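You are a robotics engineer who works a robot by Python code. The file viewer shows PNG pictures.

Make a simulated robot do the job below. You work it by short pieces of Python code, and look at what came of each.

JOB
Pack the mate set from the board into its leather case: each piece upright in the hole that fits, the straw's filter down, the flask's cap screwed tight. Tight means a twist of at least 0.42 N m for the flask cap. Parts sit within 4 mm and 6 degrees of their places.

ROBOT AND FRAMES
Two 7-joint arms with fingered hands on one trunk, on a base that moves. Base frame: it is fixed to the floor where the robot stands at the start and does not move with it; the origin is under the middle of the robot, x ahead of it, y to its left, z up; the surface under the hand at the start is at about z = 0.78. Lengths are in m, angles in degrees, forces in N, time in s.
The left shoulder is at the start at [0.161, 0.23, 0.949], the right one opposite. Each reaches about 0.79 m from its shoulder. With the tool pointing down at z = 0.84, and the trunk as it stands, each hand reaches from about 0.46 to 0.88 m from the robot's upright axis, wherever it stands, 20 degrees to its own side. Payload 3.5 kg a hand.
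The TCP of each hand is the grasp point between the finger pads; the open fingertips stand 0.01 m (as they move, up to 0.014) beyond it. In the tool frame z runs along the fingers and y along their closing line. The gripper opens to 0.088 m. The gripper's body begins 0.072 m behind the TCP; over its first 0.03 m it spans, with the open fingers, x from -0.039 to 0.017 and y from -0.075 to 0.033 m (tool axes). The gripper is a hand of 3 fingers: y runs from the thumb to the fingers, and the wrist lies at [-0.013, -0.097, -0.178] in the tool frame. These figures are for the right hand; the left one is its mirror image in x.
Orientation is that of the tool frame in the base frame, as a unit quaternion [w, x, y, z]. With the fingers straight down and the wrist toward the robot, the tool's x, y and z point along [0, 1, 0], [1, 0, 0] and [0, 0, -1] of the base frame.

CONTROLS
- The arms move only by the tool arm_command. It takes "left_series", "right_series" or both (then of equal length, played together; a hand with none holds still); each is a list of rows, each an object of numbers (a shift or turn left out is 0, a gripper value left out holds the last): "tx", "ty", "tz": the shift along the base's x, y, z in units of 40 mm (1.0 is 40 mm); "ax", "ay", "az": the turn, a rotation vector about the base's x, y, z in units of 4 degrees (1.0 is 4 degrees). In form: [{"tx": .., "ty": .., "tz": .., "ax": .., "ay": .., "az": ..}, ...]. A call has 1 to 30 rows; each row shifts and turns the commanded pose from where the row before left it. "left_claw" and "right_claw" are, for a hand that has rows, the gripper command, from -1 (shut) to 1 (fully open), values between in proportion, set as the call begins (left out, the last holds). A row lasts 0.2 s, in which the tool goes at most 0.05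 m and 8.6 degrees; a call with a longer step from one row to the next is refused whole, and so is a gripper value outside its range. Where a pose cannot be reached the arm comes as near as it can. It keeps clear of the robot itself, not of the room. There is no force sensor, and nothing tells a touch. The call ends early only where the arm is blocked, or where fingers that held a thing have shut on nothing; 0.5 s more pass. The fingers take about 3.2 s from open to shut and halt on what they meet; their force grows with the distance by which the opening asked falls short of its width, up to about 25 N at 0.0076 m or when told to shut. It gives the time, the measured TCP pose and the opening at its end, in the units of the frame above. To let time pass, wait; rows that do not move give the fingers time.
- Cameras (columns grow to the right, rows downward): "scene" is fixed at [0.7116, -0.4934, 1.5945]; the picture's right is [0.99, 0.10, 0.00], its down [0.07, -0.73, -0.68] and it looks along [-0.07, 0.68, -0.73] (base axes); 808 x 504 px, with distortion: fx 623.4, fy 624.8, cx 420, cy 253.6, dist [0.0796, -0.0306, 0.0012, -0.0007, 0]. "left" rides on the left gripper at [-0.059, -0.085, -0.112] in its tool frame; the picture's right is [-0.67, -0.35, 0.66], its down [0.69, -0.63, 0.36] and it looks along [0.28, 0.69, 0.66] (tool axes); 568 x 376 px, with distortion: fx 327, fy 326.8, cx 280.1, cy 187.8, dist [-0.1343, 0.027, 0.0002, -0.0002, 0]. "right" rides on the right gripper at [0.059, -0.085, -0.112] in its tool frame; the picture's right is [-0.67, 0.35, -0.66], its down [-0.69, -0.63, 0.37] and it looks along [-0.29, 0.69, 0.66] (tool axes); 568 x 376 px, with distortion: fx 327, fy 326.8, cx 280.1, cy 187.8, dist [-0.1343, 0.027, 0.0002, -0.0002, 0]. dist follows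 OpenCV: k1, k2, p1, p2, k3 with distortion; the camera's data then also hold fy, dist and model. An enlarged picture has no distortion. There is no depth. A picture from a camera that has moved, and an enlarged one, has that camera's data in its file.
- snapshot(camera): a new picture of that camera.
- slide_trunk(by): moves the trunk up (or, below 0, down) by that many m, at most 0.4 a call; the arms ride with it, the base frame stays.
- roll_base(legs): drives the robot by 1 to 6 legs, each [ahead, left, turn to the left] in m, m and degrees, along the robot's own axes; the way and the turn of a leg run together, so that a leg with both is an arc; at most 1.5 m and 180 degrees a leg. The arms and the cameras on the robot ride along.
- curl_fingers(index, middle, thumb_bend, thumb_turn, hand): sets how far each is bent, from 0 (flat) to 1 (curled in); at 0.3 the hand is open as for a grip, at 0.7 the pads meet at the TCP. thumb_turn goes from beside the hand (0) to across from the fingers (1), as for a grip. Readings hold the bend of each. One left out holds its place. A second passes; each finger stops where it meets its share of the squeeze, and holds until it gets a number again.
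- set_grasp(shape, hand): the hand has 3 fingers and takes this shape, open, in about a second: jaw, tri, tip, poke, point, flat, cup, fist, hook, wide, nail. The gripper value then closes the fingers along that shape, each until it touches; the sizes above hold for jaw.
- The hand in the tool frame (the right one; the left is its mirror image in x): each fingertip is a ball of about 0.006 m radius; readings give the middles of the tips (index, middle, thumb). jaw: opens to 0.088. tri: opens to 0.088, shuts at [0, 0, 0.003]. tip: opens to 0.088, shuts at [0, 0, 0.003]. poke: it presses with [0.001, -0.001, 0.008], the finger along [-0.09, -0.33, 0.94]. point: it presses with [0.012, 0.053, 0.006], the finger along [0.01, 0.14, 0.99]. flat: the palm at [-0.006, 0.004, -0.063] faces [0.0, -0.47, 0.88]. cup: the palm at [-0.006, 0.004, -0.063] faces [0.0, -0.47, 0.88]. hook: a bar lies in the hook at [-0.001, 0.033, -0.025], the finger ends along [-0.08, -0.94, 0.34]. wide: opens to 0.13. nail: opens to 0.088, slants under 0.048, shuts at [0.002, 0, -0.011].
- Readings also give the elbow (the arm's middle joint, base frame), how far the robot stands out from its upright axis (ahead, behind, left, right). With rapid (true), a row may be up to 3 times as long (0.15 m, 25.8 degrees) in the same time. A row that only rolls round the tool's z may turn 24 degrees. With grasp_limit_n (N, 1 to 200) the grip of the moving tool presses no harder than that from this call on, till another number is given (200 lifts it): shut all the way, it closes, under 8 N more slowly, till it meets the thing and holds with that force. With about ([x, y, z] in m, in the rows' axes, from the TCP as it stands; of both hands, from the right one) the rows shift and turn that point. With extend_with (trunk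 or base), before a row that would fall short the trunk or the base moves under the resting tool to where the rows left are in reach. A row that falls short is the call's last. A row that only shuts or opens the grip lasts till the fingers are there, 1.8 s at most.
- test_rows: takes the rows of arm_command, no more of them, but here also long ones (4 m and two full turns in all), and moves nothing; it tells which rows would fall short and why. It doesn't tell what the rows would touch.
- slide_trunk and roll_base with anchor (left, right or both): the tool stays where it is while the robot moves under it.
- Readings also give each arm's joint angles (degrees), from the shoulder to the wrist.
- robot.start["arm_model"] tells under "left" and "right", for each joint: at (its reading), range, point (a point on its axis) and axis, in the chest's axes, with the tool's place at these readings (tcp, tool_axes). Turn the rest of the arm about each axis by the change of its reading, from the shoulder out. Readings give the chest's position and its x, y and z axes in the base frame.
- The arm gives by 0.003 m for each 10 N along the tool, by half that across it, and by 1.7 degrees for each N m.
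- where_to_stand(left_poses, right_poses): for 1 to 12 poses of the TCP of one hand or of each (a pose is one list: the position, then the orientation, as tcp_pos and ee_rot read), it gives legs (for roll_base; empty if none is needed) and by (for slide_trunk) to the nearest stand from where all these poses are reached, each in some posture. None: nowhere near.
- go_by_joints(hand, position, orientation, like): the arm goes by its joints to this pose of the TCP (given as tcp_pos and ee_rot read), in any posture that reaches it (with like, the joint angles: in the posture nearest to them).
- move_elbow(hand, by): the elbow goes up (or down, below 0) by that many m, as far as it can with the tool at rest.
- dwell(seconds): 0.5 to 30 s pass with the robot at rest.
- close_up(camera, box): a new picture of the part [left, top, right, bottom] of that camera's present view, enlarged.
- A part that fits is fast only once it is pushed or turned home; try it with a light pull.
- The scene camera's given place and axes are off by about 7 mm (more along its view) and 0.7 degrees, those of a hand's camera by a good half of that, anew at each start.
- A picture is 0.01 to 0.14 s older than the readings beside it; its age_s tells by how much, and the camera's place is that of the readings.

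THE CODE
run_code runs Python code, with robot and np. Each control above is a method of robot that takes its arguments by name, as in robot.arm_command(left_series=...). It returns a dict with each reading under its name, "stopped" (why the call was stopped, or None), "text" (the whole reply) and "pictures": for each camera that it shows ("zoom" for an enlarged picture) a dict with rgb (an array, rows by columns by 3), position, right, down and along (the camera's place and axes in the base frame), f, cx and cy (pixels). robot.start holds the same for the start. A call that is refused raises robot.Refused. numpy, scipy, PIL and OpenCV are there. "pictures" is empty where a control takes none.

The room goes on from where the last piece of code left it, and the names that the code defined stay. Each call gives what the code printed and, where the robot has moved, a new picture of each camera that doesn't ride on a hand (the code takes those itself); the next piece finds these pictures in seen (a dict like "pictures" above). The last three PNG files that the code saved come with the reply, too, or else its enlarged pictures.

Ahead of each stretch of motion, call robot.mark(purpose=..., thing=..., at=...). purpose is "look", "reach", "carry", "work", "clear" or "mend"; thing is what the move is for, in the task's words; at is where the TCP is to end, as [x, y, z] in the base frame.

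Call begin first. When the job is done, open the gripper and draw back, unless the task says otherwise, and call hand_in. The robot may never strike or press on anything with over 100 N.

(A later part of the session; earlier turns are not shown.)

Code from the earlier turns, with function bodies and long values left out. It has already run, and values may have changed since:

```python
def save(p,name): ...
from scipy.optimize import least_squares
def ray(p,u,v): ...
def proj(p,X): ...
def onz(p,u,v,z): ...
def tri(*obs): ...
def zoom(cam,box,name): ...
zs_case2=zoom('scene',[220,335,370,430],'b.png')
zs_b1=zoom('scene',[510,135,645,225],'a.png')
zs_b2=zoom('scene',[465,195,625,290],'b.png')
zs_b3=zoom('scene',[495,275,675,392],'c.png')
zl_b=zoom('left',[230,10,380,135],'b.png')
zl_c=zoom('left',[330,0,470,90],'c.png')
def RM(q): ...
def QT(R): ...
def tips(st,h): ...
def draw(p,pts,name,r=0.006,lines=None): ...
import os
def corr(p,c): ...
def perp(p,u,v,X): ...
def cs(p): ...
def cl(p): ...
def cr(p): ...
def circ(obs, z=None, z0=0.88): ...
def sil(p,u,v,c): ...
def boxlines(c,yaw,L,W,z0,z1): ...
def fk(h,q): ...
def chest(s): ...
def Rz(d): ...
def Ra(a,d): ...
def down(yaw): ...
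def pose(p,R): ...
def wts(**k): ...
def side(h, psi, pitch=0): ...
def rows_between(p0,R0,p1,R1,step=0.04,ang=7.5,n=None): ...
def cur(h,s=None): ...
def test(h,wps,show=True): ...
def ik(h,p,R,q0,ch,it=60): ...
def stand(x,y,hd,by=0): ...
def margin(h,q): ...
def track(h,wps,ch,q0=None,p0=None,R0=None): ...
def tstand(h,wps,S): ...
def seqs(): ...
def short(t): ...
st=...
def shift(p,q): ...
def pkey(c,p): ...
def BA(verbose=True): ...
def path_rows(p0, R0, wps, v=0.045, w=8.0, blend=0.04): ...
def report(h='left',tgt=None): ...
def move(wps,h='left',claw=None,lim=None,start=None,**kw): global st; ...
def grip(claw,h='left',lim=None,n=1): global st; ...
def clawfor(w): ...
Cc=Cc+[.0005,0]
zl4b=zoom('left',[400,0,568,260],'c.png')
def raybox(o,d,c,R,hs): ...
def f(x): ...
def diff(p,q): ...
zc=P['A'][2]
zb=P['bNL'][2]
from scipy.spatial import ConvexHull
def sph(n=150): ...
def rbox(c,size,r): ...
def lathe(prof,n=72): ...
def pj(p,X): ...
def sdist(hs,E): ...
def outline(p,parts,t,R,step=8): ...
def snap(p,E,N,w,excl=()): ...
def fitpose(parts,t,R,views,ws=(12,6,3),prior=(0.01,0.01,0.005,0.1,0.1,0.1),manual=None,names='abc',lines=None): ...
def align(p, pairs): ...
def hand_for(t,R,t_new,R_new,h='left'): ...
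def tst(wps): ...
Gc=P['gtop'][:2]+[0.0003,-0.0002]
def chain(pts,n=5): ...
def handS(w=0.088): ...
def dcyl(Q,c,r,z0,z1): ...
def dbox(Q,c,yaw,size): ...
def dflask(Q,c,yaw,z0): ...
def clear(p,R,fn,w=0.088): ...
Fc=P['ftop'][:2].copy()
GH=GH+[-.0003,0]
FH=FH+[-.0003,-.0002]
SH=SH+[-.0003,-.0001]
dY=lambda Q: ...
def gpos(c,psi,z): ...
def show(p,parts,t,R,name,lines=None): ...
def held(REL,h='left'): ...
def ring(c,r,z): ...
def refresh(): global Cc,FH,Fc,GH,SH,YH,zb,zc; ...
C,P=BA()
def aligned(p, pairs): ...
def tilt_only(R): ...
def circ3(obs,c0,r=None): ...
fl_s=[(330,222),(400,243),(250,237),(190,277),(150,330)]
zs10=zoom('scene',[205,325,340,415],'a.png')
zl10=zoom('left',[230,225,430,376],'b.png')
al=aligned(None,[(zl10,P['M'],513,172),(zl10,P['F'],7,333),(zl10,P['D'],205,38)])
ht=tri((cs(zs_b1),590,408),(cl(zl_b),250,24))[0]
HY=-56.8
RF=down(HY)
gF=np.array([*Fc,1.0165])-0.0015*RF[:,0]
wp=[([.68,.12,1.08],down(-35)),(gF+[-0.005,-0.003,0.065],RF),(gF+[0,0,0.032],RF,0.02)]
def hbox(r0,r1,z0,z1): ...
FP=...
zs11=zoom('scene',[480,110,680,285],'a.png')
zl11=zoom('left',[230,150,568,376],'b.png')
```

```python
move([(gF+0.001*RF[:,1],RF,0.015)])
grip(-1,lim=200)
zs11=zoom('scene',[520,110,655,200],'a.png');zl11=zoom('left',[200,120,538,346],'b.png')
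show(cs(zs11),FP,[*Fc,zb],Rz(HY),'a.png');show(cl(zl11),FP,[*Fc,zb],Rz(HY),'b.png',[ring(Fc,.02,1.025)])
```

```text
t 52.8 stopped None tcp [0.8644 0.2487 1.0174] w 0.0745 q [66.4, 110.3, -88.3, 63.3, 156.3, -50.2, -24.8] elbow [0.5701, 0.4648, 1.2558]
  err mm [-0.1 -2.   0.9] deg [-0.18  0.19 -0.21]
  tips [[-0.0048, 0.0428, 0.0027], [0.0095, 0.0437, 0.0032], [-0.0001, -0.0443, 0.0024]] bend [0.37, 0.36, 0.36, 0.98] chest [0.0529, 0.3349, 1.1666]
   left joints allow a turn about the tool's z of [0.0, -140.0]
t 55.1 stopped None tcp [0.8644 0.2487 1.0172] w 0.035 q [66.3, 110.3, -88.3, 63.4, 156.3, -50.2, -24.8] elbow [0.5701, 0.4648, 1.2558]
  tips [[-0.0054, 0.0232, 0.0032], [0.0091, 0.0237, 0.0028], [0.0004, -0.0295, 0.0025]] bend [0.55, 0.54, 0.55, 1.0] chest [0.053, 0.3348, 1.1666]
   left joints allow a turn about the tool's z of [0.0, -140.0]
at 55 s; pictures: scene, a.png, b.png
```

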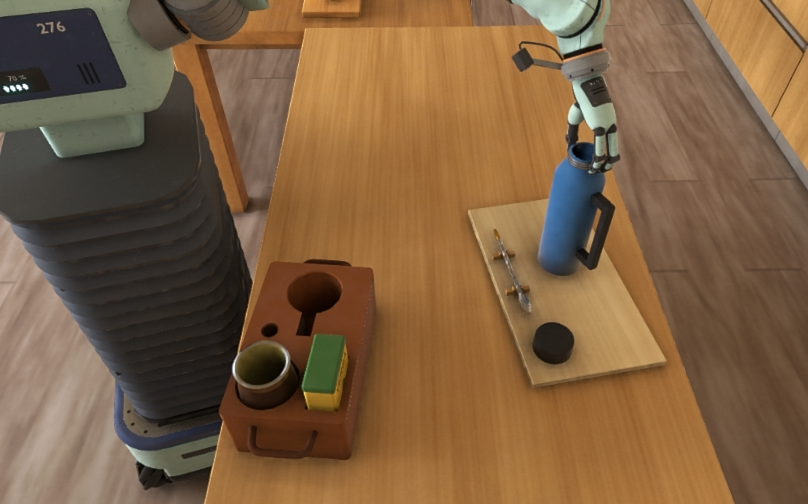

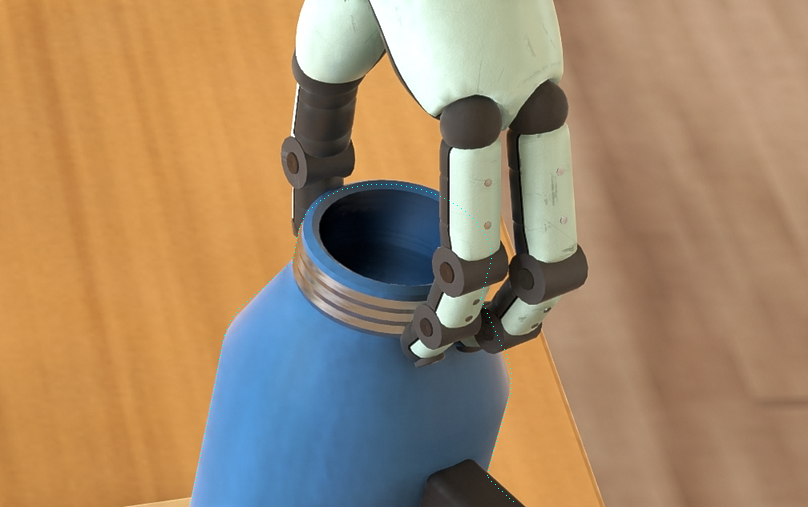

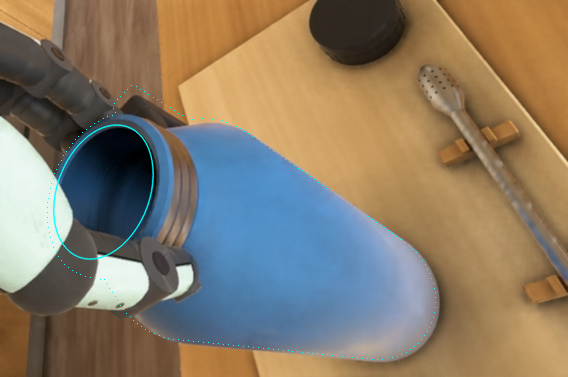

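```python
p,R=cur('left');FREL=(R.T@(np.array([*Fc,zb])-p),R.T@Rz(HY))
robot.mark(purpose='carry',thing='flask',at=[float(FH[0]),float(FH[1]),1.015])
move([(p+[0,0,0.03],R,0.012)])
zs12=zoom('scene',[480,90,690,285],'a.png');zl12=zoom('left',[200,120,538,346],'b.png')
show(cs(zs12),FP,*held(FREL),'a.png');show(cl(zl12),FP,*held(FREL),'b.png')
```

```text
t 56.4 stopped None tcp [0.8647 0.2493 1.0458] w 0.034 q [68.5, 111.6, -85.0, 62.6, 153.0, -55.8, -19.8] elbow [0.5654, 0.4696, 1.2616]
  err mm [ 0.3  0.6 -1.4] deg [0. 0. 0.]
  tips [[-0.0054, 0.0232, 0.0032], [0.0091, 0.0237, 0.0028], [0.0004, -0.0295, 0.0025]] bend [0.55, 0.54, 0.55, 1.0] chest [0.0544, 0.3343, 1.1672]
   left joints allow a turn about the tool's z of [10.0, -130.0]
at 56 s; pictures: scene, a.png, b.png
```

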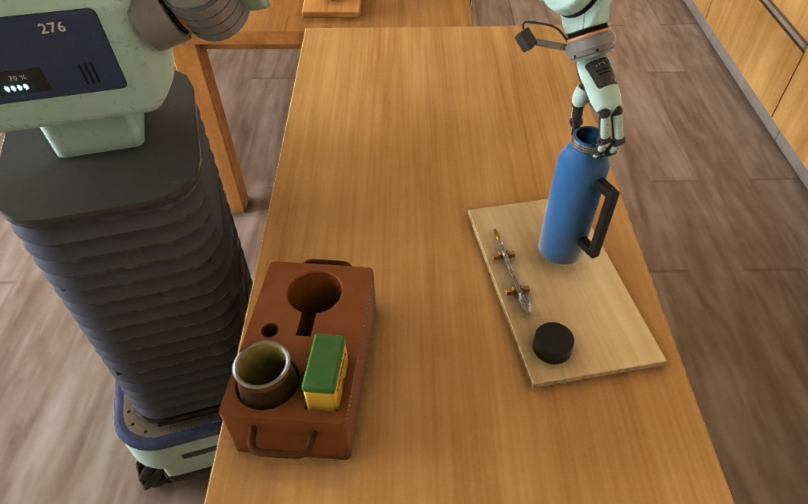

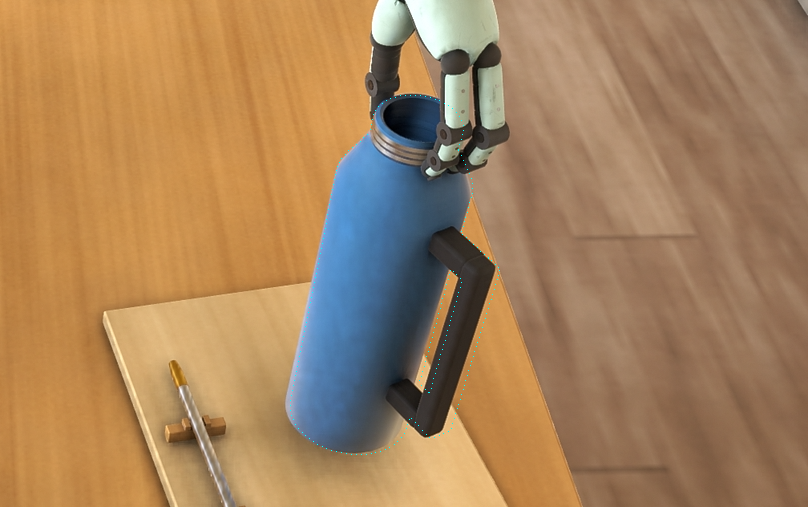

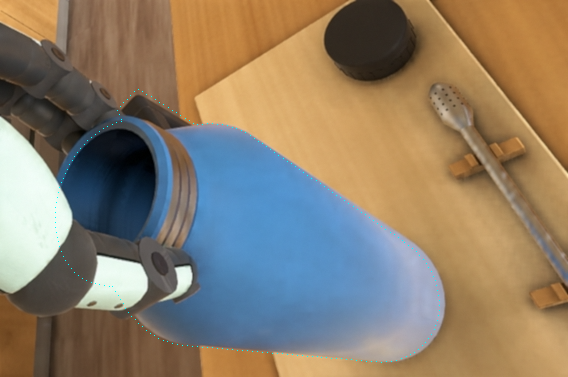

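```python
m=(P['E']+P['F'])[:2]/2-FH;SLY=np.degrees(np.arctan2(m[1],m[0]));print(SLY,np.linalg.norm(m))
t_,R_=held(FREL);tp,tR=hand_for(t_,R_,[*FH,zc+0.016],Rz(SLY));p,R=cur('left')
move([(p+[-0.02,-0.005,0.04],R,0.02),([.68,.18,1.135],Rz(-16)@R,0.028),(tp+[0.02,0.01,0.004],Rz(3)@tR,0.028),(tp,tR,0.012)])
key=[ring(FH,.0414,zc),[P['E']+[-.0006,.04,0],P['E'],P['F'],P['F']+[-.0006,.04,0]]]
zs13=zoom('scene',[190,130,400,345],'a.png');zl13=zoom('left',[230,150,568,376],'b.png');zs13b=zoom('scene',[245,250,380,340],'c.png')
show(cs(zs13),FP,*held(FREL),'a.png',key);show(cl(zl13),FP,*held(FREL),'b.png',key);show(cs(zs13b),FP,*held(FREL),'c.png',key)
```

```text
-89.31451302305092 0.08060922514712808
t 60.9 stopped None tcp [0.4831 0.0673 1.123 ] w 0.033 q [74.8, 106.7, -49.1, 127.3, 118.7, -69.7, 44.3] elbow [0.5701, 0.4424, 1.2729]
  err mm [ 0.1 -1.  -0.2] deg [-0.18 -0.25  0.1 ]
  tips [[-0.0041, 0.022, 0.0021], [0.0093, 0.023, 0.0021], [0.0004, -0.0295, 0.0025]] bend [0.55, 0.54, 0.55, 1.0] chest [0.0515, 0.3337, 1.1676]
   left joints allow a turn about the tool's z of [60.0, -80.0]
at 61 s; pictures: scene, a.png, b.png, c.png
```

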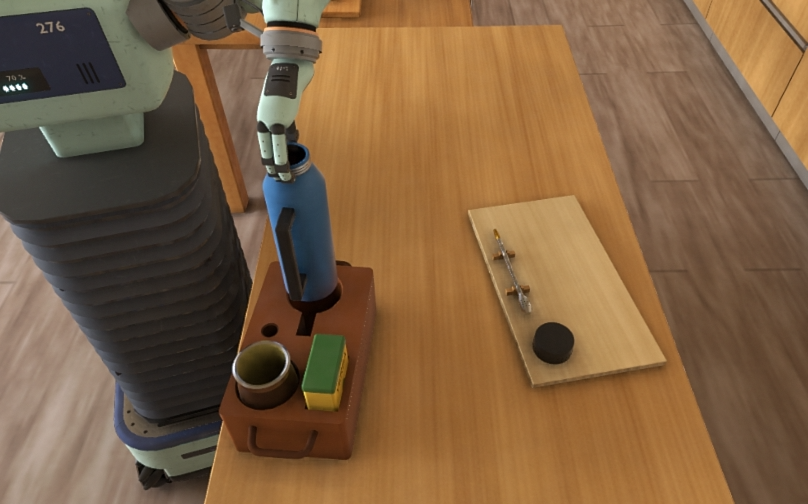

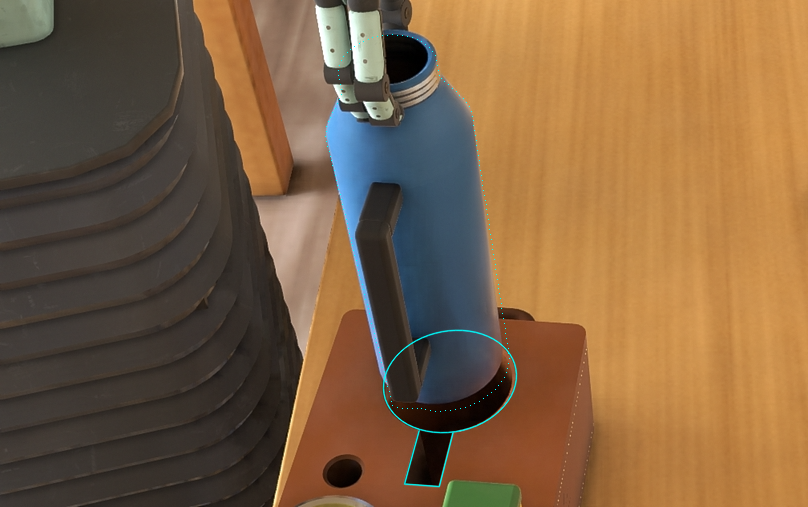

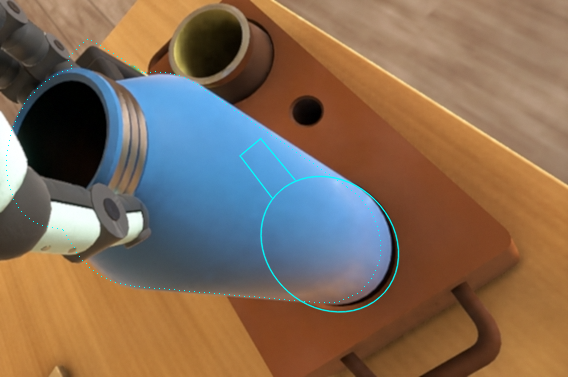

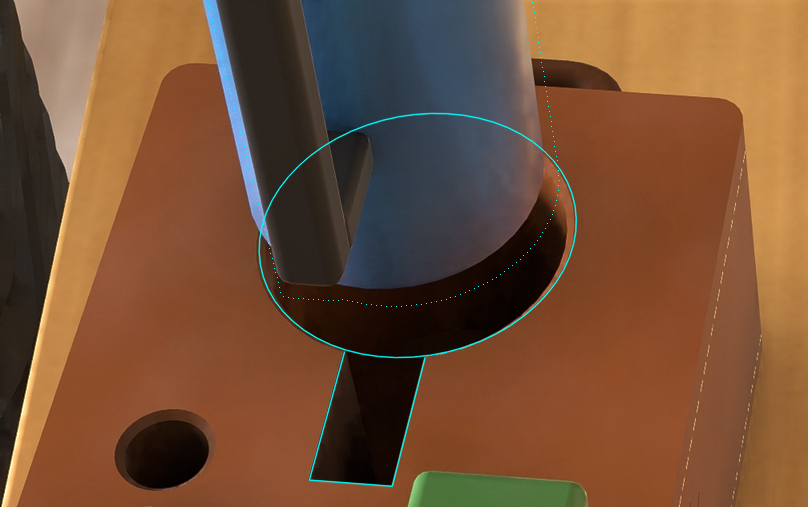

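```python
def FPm(x):
    rb,ro,w,z0,z1,ch,th=x
    hb=lambda r0,r1,a,b:rbox([(r0+r1)/2,0,(a+b)/2],[r1-r0,w,b-a],0.0025)
    return [lathe([(rb-ch,0),(rb,ch),(rb,0.194),(0.0238,0.219)]),lathe([(0.0245,0.22),(0.0245,0.2335),(0.023,0.2353)]),hb(ro-th,ro,z0,z1),hb(.036,ro-.004,z0,z0+th),hb(.036,ro-.004,z1-th,z1)]
man=[(cs(zs_b1),[(218,505),(250,340),(275,220),(563,262),(550,310),(565,353),(605,388),(619,420),(598,505),(524,503),(540,440),(515,425),(498,500),(440,42)]),
     (cs(zs_b2),[(369,330),(400,155),(431,2),(390,385),(430,412),(490,425),(540,417),(575,397),(640,394),(660,386),(672,372),(715,240),(760,95),(745,55),(700,17),(690,105),(635,295),(665,100),(618,270),(605,369)]),
     (cl(zl_b),[(148,188),(240,271),(330,352),(422,335),(395,358),(365,367),(400,245),(290,63),(370,155),(379,192),(236,40),(280,95),(340,163)])]
x0=np.array([.038,.0785,.0155,.055,.186,.003,.012,Fc[0],Fc[1],np.radians(HY)])
def f(x):
    parts=FPm(x[:7]);t=np.array([x[7],x[8],zb]);R=Rz(np.degrees(x[9]))
    return np.concatenate([sdist([ConvexHull(pj(p,X@R.T+t)) for X in parts],np.array(E,float)) for p,E in man]+[(x-x0)/np.array([.002]*9+[.03])])
s=least_squares(f,x0,loss='soft_l1',x_scale=.001,max_nfev=12);print(s.x,np.degrees(s.x[9]),np.abs(s.fun).max().round(1),np.median(np.abs(s.fun)).round(2))
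FP=FPm(s.x[:7])
al=aligned(None,[(zl13,[*SH,zc],307,111),(zl13,[*GH+[-.0003,.0007],0.918],209,45)])
t_,R_=held(FREL)
tF,RFo=fitpose(FP,t_,R_,[(cs(zs13),[(300,0,415,125)]),(al(zl13),[(0,0,150,85),(0,100,110,265)]),(cs(zs13b),[])],ws=(4,3),lines=key,
  manual=[[(437,55),(472,115),(485,220),(499,340),(329,135),(355,270),(378,370)],[(200,86),(280,137),(360,190),(391,245),(375,287),(335,305),(250,297),(130,285)],[(204,5),(250,205),(310,285),(380,289),(450,277),(510,240),(541,175),(526,5)]])
print(FH)
```

```text
[ 0.038   0.0769  0.0165  0.0532  0.186   0.0024  0.0119  0.8654  0.2532
 -0.9775] -56.00692430801975 5.9 0.79
align [-0.0014 -0.0002 -0.0022] [ 0.1446 -0.2324  0.0928]
fit [0.4824 0.0724 0.899 ] rot [ -0.4    0.99 -87.76] axis [ 0.0156 -0.0063  0.9999] n [96, 85, 97] med px 0.25
[0.4857 0.0709]
at 61 s; pictures: a.png, b.png, c.png
```

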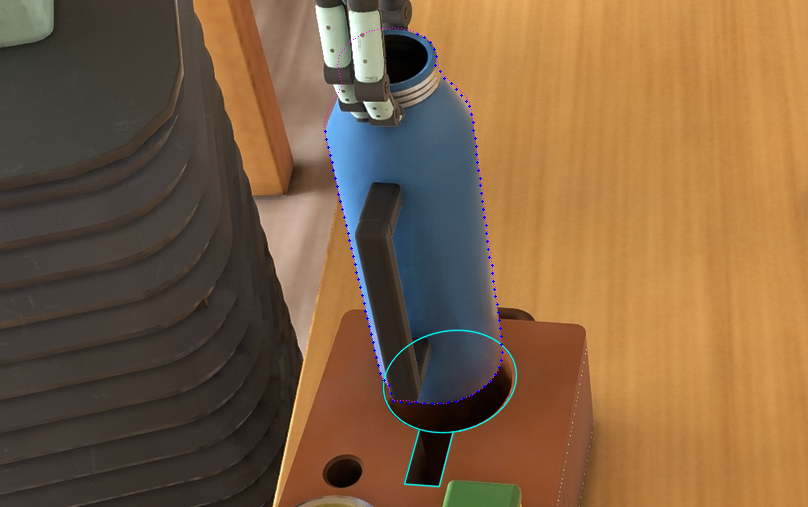

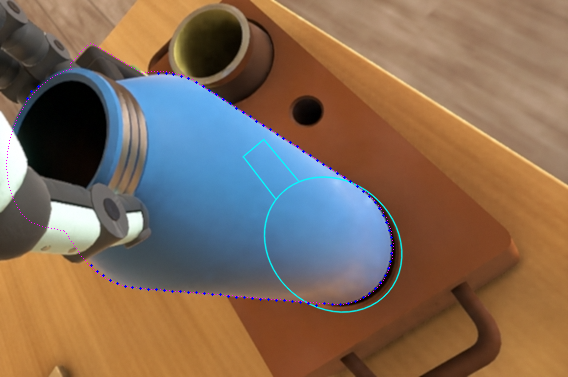

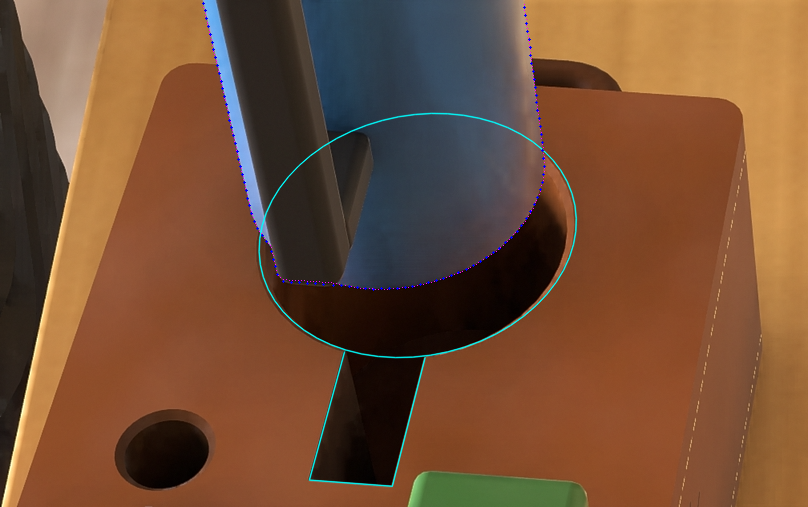

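```python
zl13b=zoom('left',[385,190,520,355],'b.png');zl13c=zoom('left',[400,262,525,345],'c.png');os.remove('a.png')
print(proj(cl(zl13b),[*SH,zc]))
```

```text
[[216.0261  66.0367]]
at 61 s; pictures: b.png, c.png
```

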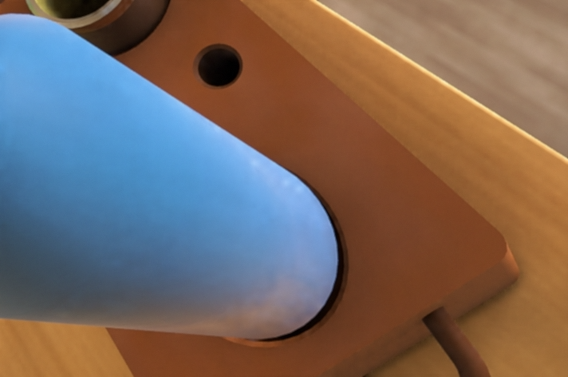

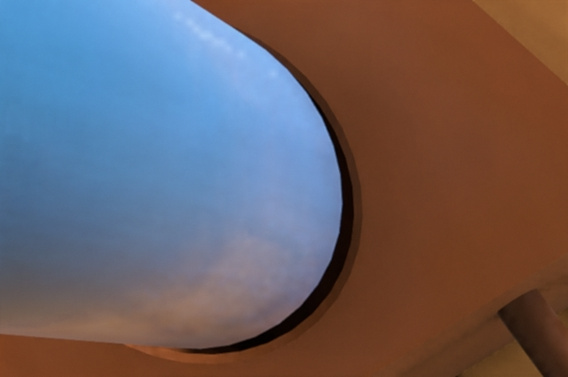

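```python
def aligned2(pairs,rims):
    def f(x):
        r=[perp(corr(cl(q),x),u,v,np.array(X))/0.0003 for q,X,u,v in pairs]
        for q,c,rad,z,L in rims: r.append([(np.linalg.norm(onz(corr(cl(q),x),u,v,z)[:2]-c)-rad)/0.0003 for u,v in L])
        return np.concatenate(r+[x/np.array([.0007]*3+[np.radians(.15)]*3)])
    s=least_squares(f,np.zeros(6),x_scale=.001);print('align',s.x[:3],np.degrees(s.x[3:]),s.fun.round(1));return lambda q:corr(cl(q),s.x)
al=aligned2([(zl13b,[*SH,zc],218.5,65.5)],[(zl13c,FH,.0414,zc,[(290,63),(335,115),(358,175),(361,220),(345,280),(300,333),(250,356),(200,362),(150,355)])])
tF,RFo=fitpose(FP,tF,RFo,[(cs(zs13),[(300,0,415,125)]),(al(zl13c),[]),(cs(zs13b),[(265,240,345,300)])],ws=(4,3),lines=key,names='abc')
def hyaw(t,R,p,E):
    f=lambda x:sdist([ConvexHull(pj(p,FP[2]@(R@Rz(x[0])).T+t))],np.array(E,float))
    s=least_squares(f,[0.],diff_step=None,x_scale=.1);R2=R@Rz(s.x[0]);print('handle yaw',np.degrees(np.arctan2(R2[1,0],R2[0,0])),s.fun.round(1));return R2
RFo=hyaw(tF,RFo,cs(zs13b),[(219,5),(243,120),(268,238),(297,5),(322,120),(346,232)])
```

```text
align [-0.0006  0.0002 -0.0009] [-0.1244 -0.1026 -0.0866] [ 0.1 -1.9  0.9 -0.3  0.7  0.2 -0.2 -0.7 -0.9 -1.1 -0.6  0.9 -0.8  0.2
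 -1.4 -0.8 -0.7 -0.6]
fit [0.4824 0.0732 0.8986] rot [  0.01   1.42 -86.92] axis [ 0.0162 -0.0155  0.9997] n [97, 58, 83] med px 0.42
handle yaw -88.01288255407508 [-5.7 -3.  -0.5 -4.5 -3.1 -2.2]
at 61 s; pictures: a.png, b.png, c.png
```

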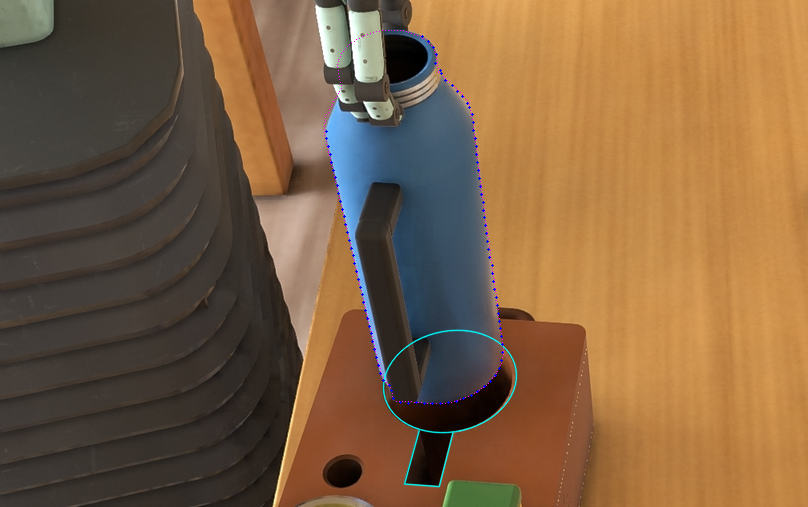

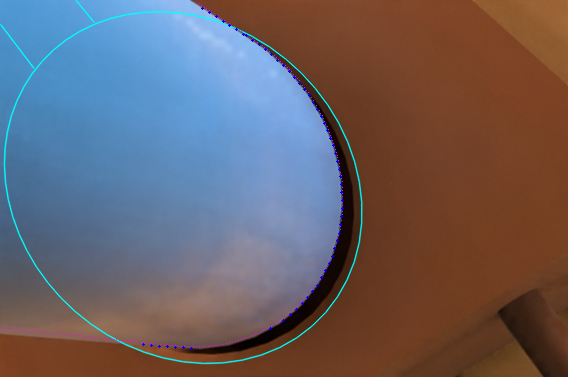

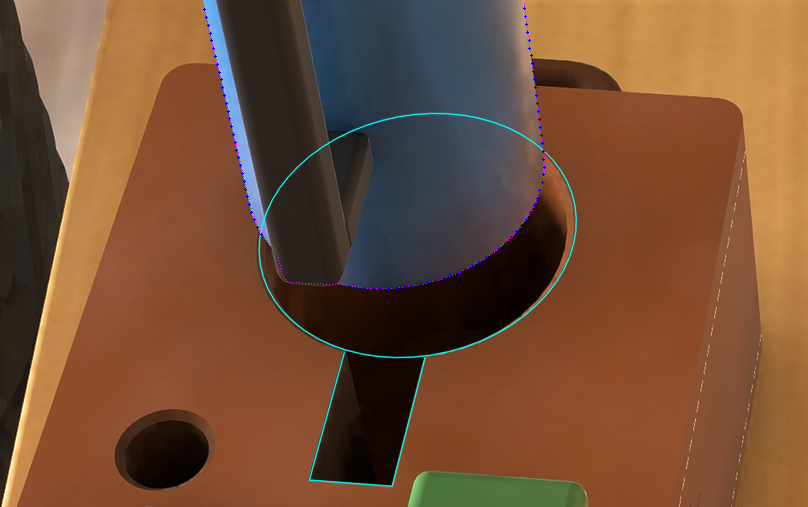

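```python
def axisR(a):
    a=np.array(a,float);a/=np.linalg.norm(a);M=np.eye(3);M[:,2]=a;return tilt_only(M)
tF=np.array([0.4824,0.0735,0.8978]);RFo=axisR([0.016,-0.012,1])@Rz(-88.0)
p,R=cur('left');FREL=(R.T@(tF-p),R.T@RFo)
a=hand_for(tF,RFo,[*FH,zc+0.004],Rz(SLY));move([a+(0.008,)])
zs14=zoom('scene',[190,130,400,345],'a.png');zl14=zoom('left',[400,262,525,345],'b.png');zs14b=zoom('scene',[245,250,380,340],'c.png')
tF,RFo=fitpose(FP,*held(FREL),[(cs(zs14),[(300,0,425,150)]),(cl(zl14),[]),(cs(zs14b),[(265,260,365,340)])],ws=(10,5,3),lines=key,prior=(.01,.01,.001,.02,.02,.01));print(FH,held(FREL)[0])
```

```text
t 61.9 stopped None tcp [0.4836 0.0686 1.1089] w 0.033 q [72.8, 107.4, -49.9, 128.7, 115.7, -65.8, 42.3] elbow [0.5689, 0.4448, 1.2715]
  err mm [ 0.9  1.1 -0. ] deg [0.25 0.33 0.06]
  tips [[-0.0041, 0.022, 0.0021], [0.0093, 0.023, 0.0021], [0.0004, -0.0295, 0.0025]] bend [0.55, 0.54, 0.55, 1.0] chest [0.0516, 0.3337, 1.1676]
   left joints allow a turn about the tool's z of [70.0, -80.0]
fit [0.4832 0.0719 0.8837] rot [ -0.63  -0.45 -89.14] axis [0.0019 0.012  0.9999] n [108, 86, 82] med px 0.74
[0.4857 0.0709] [0.4853 0.073  0.8837]
at 62 s; pictures: scene, a.png, b.png, c.png
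```

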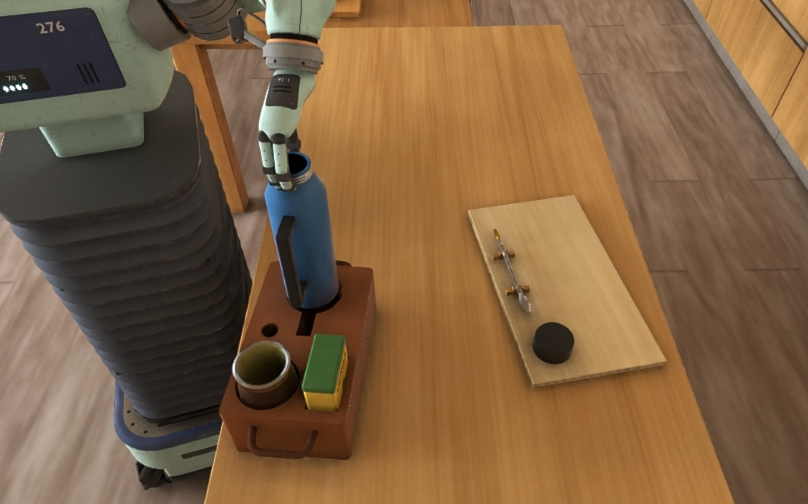

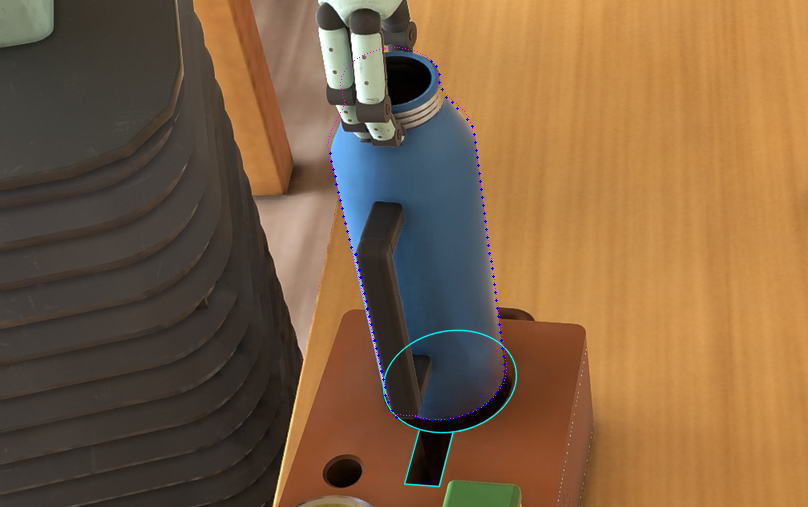

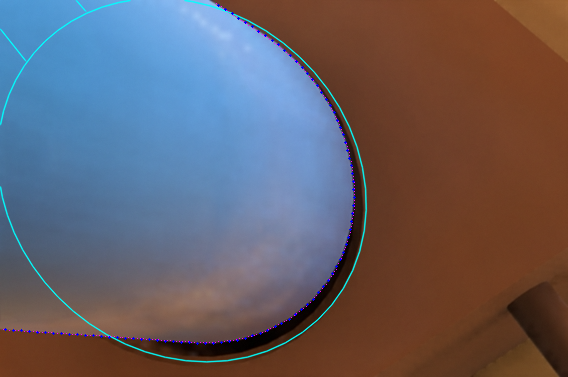

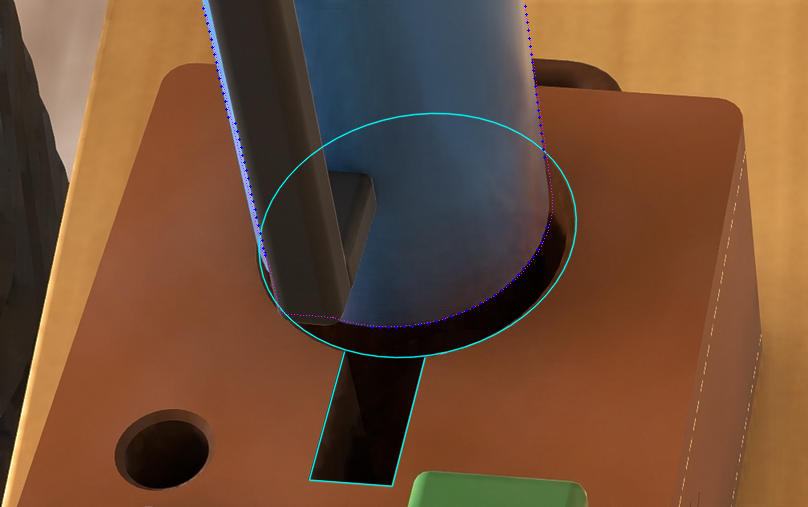

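```python
p,R=cur('left');FREL=(R.T@(tF-p),R.T@RFo)
move([(p+[0.0025,-0.001,-0.001],R,0.003),(p+[0.0025,-0.001,-0.010],R,0.004),(p+[0.002,-0.001,-0.018],R,0.006)])
zs14=zoom('scene',[190,140,400,345],'a.png');zl14=zoom('left',[390,262,525,352],'b.png');zs14b=zoom('scene',[245,250,380,340],'c.png')
show(cs(zs14),FP,*held(FREL),'a.png',key);show(cl(zl14),FP,*held(FREL),'b.png',key);show(cs(zs14b),FP,*held(FREL),'c.png',key);print(held(FREL)[0])
```

```text
t 63.5 stopped None tcp [0.4847 0.0687 1.0918] w 0.033 q [70.6, 107.3, -51.1, 129.5, 112.2, -62.6, 42.0] elbow [0.5676, 0.4458, 1.2664]
  err mm [-0.9  1.1  0.9] deg [0. 0. 0.]
  tips [[-0.0041, 0.022, 0.0021], [0.0093, 0.023, 0.0021], [0.0004, -0.0295, 0.0025]] bend [0.55, 0.54, 0.55, 1.0] chest [0.0516, 0.3336, 1.1676]
   left joints allow a turn about the tool's z of [70.0, -80.0]
[0.4843 0.072  0.8666]
at 64 s; pictures: scene, a.png, b.png, c.png
```

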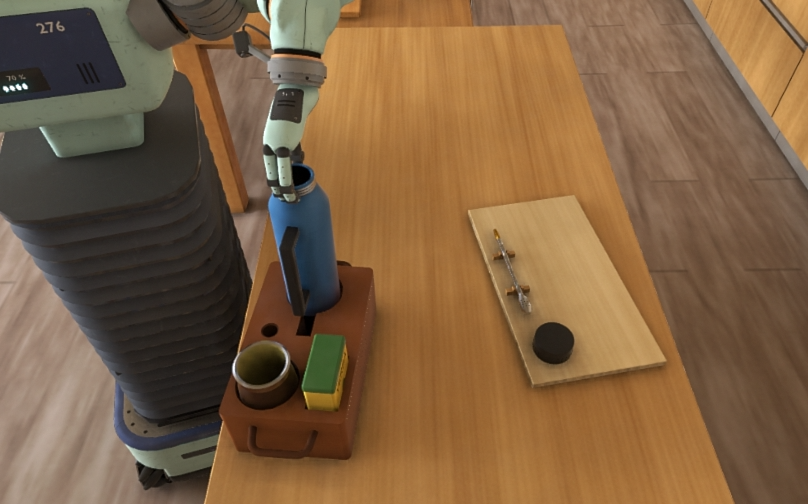

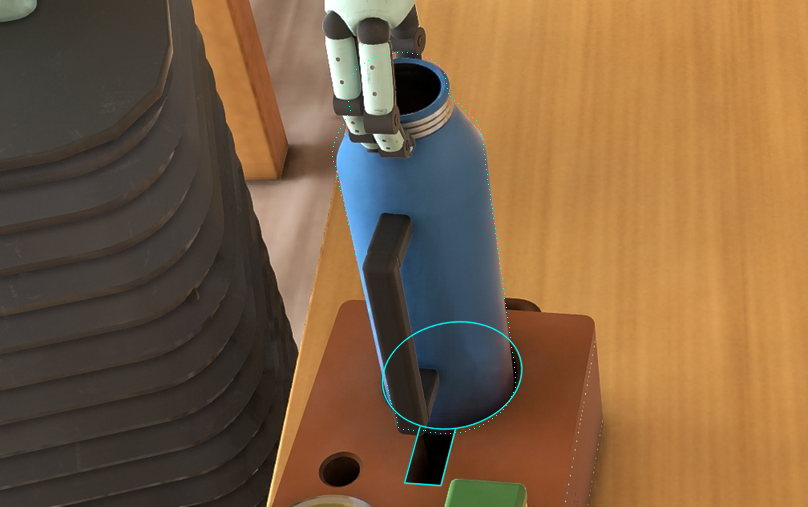

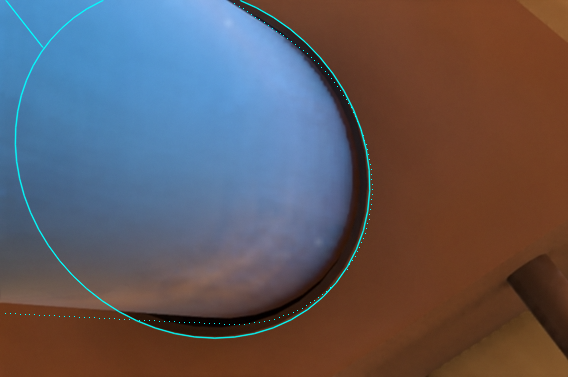

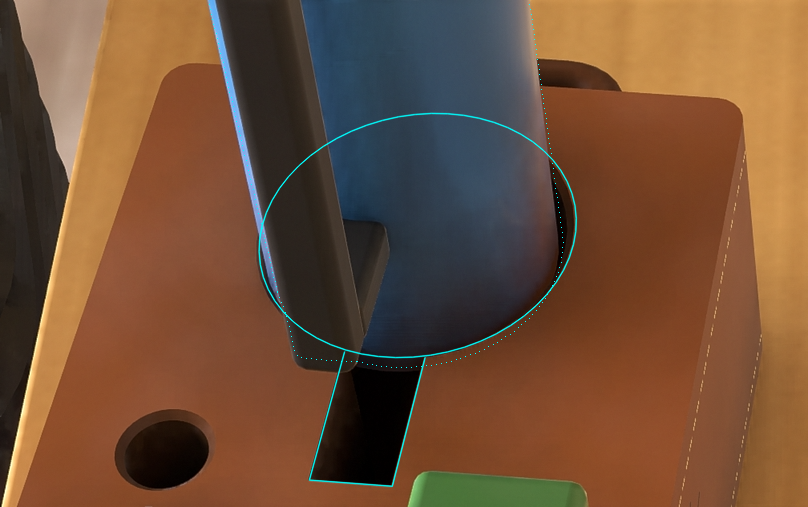

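```python
print([onz(cs(zs14b),324,371,z) for z in (0.917,0.9196)],(P['E']+P['F'])/2)
p,R=cur('left')
move([(p+[0.0005,-0.0005,-0.033],R,0.012)])
zs14=zoom('scene',[190,160,400,345],'a.png');zs14b=zoom('scene',[245,265,380,350],'c.png');os.remove('b.png')
show(cs(zs14),FP,*held(FREL),'a.png',key);draw(cs(zs14b),[],'c.png',lines=key);print(held(FREL)[0])
```

```text
[array([ 0.4841, -0.0037,  0.917 ]), array([ 0.485 , -0.0056,  0.9196])] [ 0.4866 -0.0097  0.8796]
t 64.8 stopped None tcp [0.4846 0.0664 1.0592] w 0.033 q [66.3, 106.6, -53.3, 131.3, 104.2, -56.9, 42.9] elbow [0.5746, 0.4419, 1.2627]
  err mm [-0.6 -1.8  0.4] deg [0. 0. 0.]
  tips [[-0.0041, 0.022, 0.0021], [0.0093, 0.023, 0.0021], [0.0004, -0.0295, 0.0025]] bend [0.55, 0.54, 0.55, 1.0] chest [0.0516, 0.3337, 1.1676]
   left joints allow a turn about the tool's z of [80.0, -80.0]
[0.4842 0.0697 0.834 ]
at 65 s; pictures: scene, a.png, c.png
```

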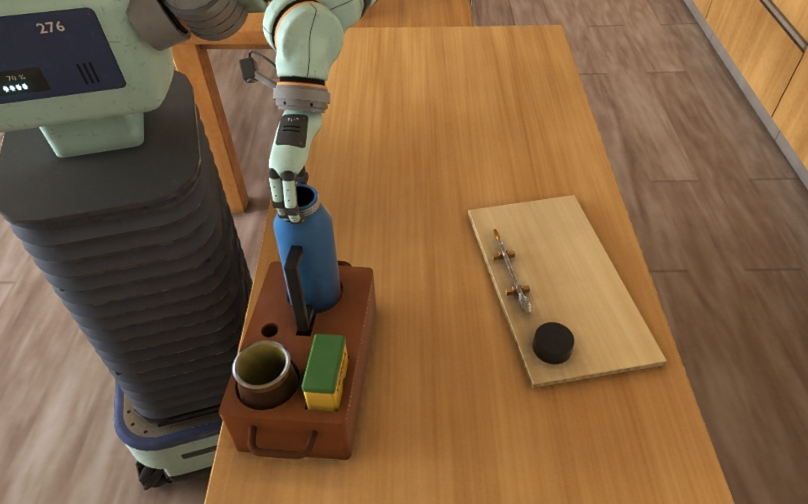

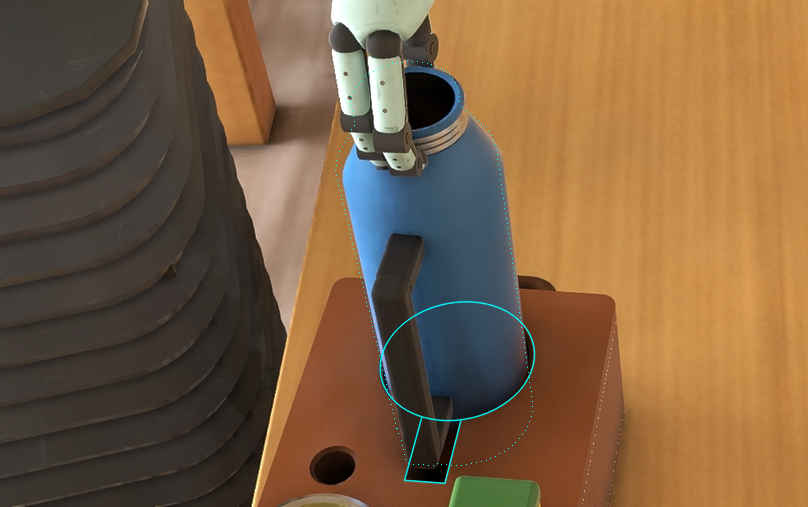

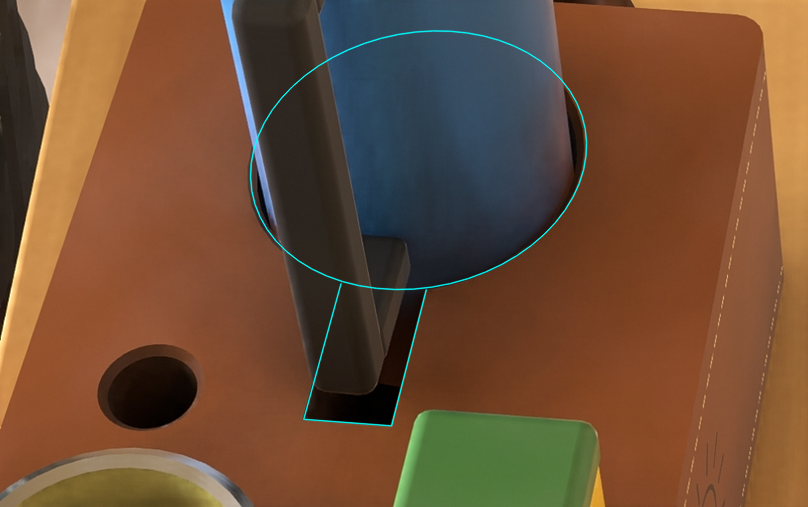

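```python
print([onz(cs(zs14b),345,393,z) for z in (0.885,0.887)])
p,R=cur('left')
move([(p+[0,0.0005,-0.012],R,0.006),(p+[-0.0005,0.0005,-0.036],R,0.012),([p[0]-0.0005,p[1]+0.0005,1.0145],R,0.005)])
zs14=zoom('scene',[190,170,400,345],'a.png');zs14b=zoom('scene',[245,265,380,350],'c.png')
show(cs(zs14),FP,[*FH,0.788],Rz(SLY),'a.png',key);draw(cs(zs14b),[],'c.png',lines=key);print(held(FREL)[0])
```

```text
[array([ 0.4859, -0.0053,  0.885 ]), array([ 0.4865, -0.0067,  0.887 ])]
t 66.7 stopped None tcp [0.4845 0.0683 1.0128] w 0.033 q [66.1, 104.7, -62.2, 133.0, 91.3, -50.5, 46.6] elbow [0.5763, 0.4371, 1.2528]
  err mm [ 0.4  1.4 -1.7] deg [ 0.23 -0.35  0.  ]
  tips [[-0.0041, 0.022, 0.0021], [0.0093, 0.023, 0.0021], [0.0004, -0.0295, 0.0025]] bend [0.55, 0.54, 0.55, 1.0] chest [0.0529, 0.3336, 1.1693]
   left joints allow a turn about the tool's z of [90.0, -80.0]
[0.4855 0.0725 0.7876]
at 67 s; pictures: scene, a.png, c.png
```

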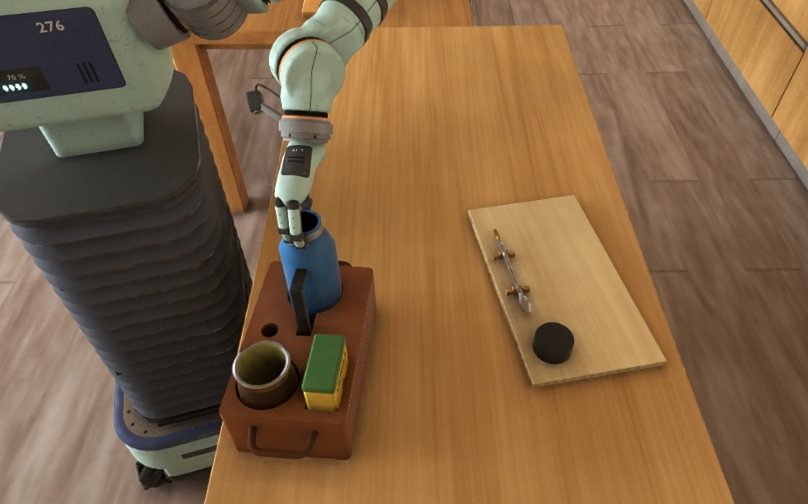

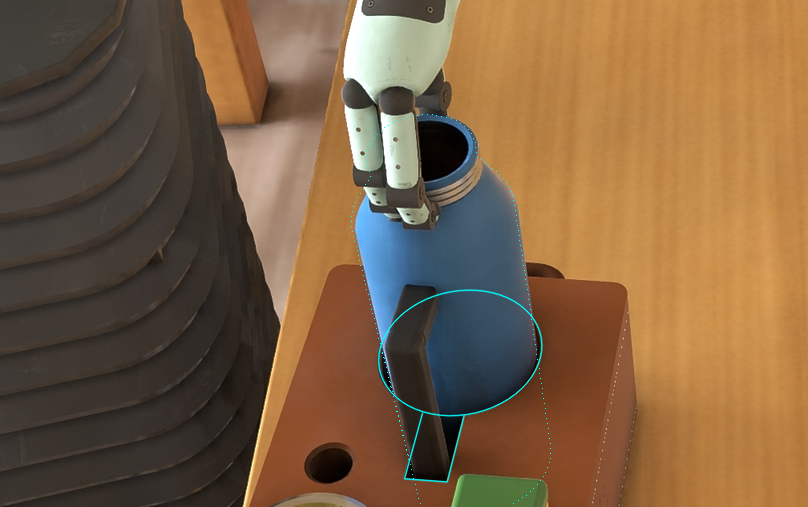

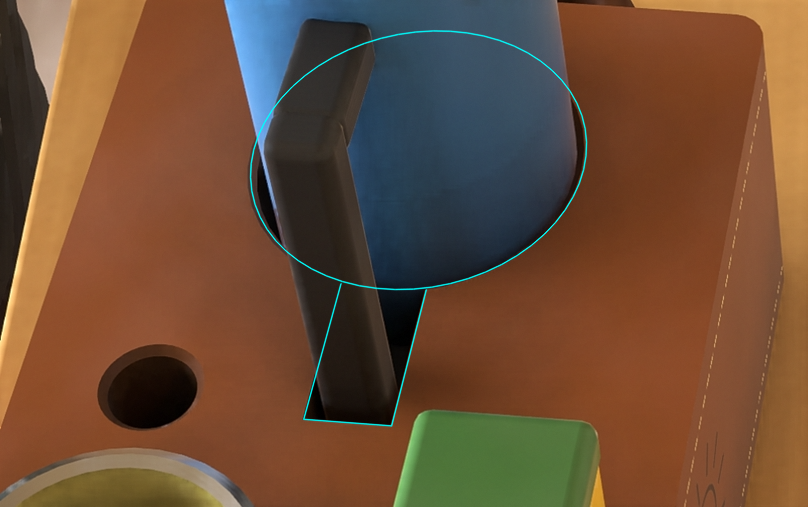

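```python
p,R=cur('left')
robot.mark(purpose='clear',thing='flask',at=(p+[0,0,0.04]).tolist())
grip(1.0)
move([(p+[0,0.001,0.04],R,0.025)])
zs15=zoom('scene',[240,190,375,280],'a.png');zl15=zoom('left',[230,160,430,320],'b.png');zl15b=zoom('left',[330,130,568,376],'c.png')
for z,c_,n in((zs15,cs,'a'),(zl15,cl,'b'),(zl15b,cl,'c')): show(c_(z),FP,[*FH,0.7875],Rz(SLY),n+'.png',key if n=='c' else None)
```

```text
t 68.7 stopped None tcp [0.4834 0.0678 1.0134] w 0.0823 q [66.1, 104.6, -62.1, 132.9, 91.3, -50.5, 46.5] elbow [0.5758, 0.4335, 1.2539]
  tips [[-0.0067, 0.0472, 0.0027], [0.0094, 0.0506, 0.0031], [-0.0008, -0.0498, 0.0014]] bend [0.31, 0.3, 0.33, 0.98] chest [0.0519, 0.3352, 1.1682]
   left joints allow a turn about the tool's z of [90.0, -80.0]
t 70.4 stopped None tcp [0.4858 0.068  1.0527] w 0.0823 q [70.0, 106.8, -58.8, 131.8, 102.0, -55.4, 43.1] elbow [0.5711, 0.4446, 1.2663]
  err mm [ 1.3 -1.3 -0.1] deg [-0.12 -0.11 -0.  ]
  tips [[-0.0067, 0.0472, 0.0027], [0.0094, 0.0506, 0.0031], [-0.0008, -0.0498, 0.0014]] bend [0.31, 0.3, 0.33, 0.98] chest [0.0519, 0.3353, 1.1682]
   left joints allow a turn about the tool's z of [80.0, -80.0]
at 70 s; pictures: scene, a.png, b.png, c.png
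```

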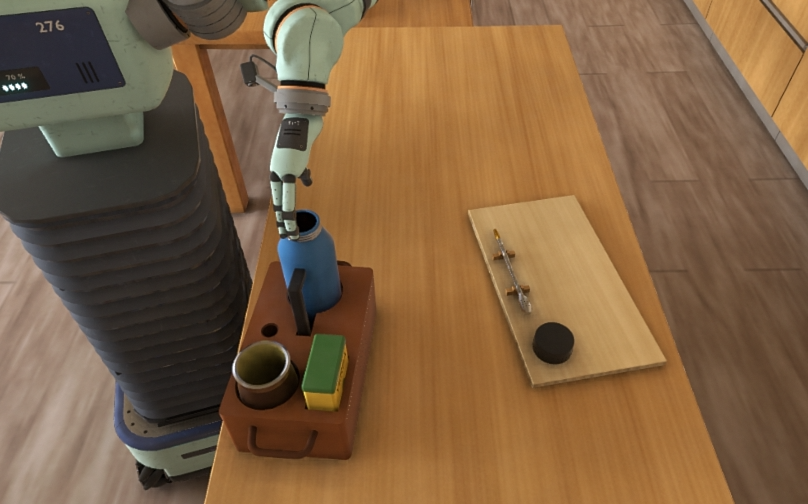

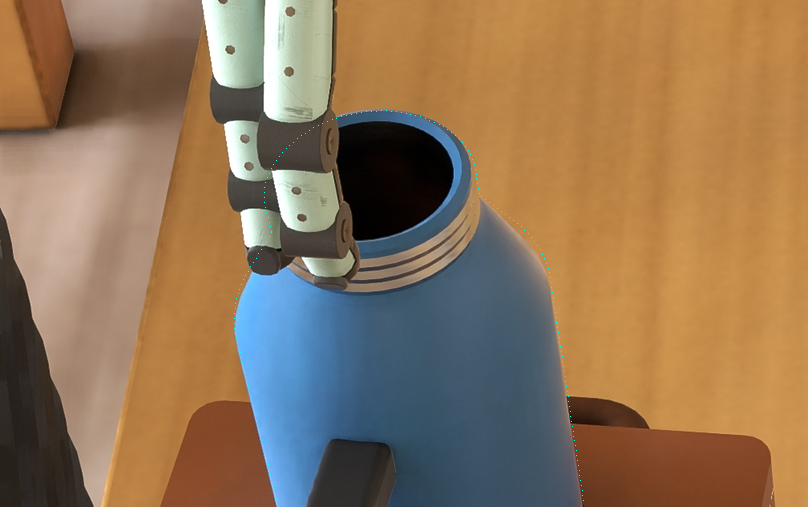

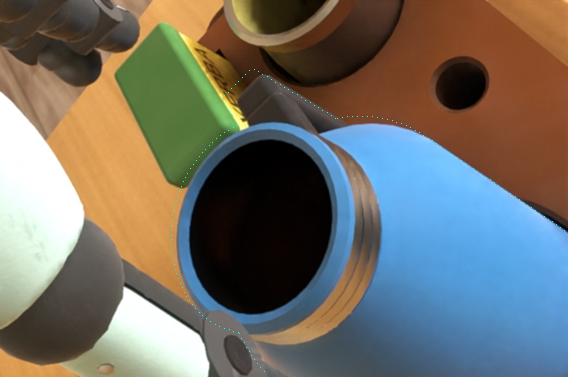

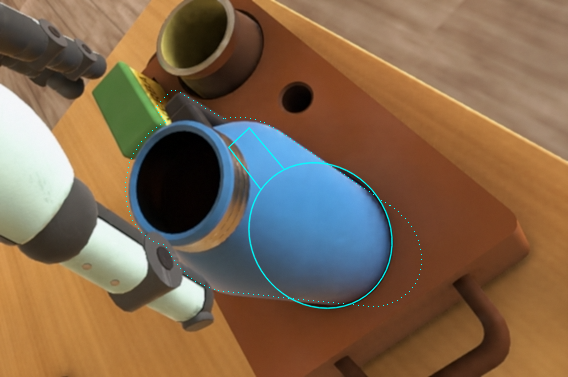

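```python
RC=down(-20);gC=np.array([*Cc,0.8055])-0.0015*RC[:,0]+0.001*RC[:,1]
robot.mark(purpose='reach',thing='flask cap',at=gC.tolist())
wp=[([.60,.07,1.05],down(-68)),(gC+[-0.02,0,0.085],RC),(gC+[0,0,0.04],RC,0.025)]
print(tst([w[:2] for w in wp]+[(gC-[0,0,.003],RC)]))
move(wp,claw=1.0)
zs16=zoom('scene',[240,190,375,280],'c.png')
CP=[lathe([(0.030,0),(0.030,0.0245),(0.0275,0.027)])]
zs17=zoom('scene',[485,280,620,370],'a.png');zl17=zoom('left',[230,160,530,360],'b.png')
show(cs(zs17),CP,[*Cc,zb],np.eye(3),'a.png');show(cl(zl17),CP,[*Cc,zb],np.eye(3),'b.png')
```

```text
ok
t 74.0 stopped None tcp [0.8449 0.067  0.8441] w 0.0823 q [56.8, 73.2, -70.8, 52.6, 79.6, -47.7, 69.2] elbow [0.5886, 0.3215, 1.1282]
  err mm [-0.9  0.5 -1.4] deg [-0.41 -0.01 -0.36]
  tips [[-0.0067, 0.0472, 0.0027], [0.0094, 0.0506, 0.0031], [-0.0008, -0.0498, 0.0014]] bend [0.31, 0.3, 0.33, 0.98] chest [0.0537, 0.3358, 1.169]
   left joints allow a turn about the tool's z of [20.0, -40.0]
at 74 s; pictures: scene, c.png, a.png, b.png
```

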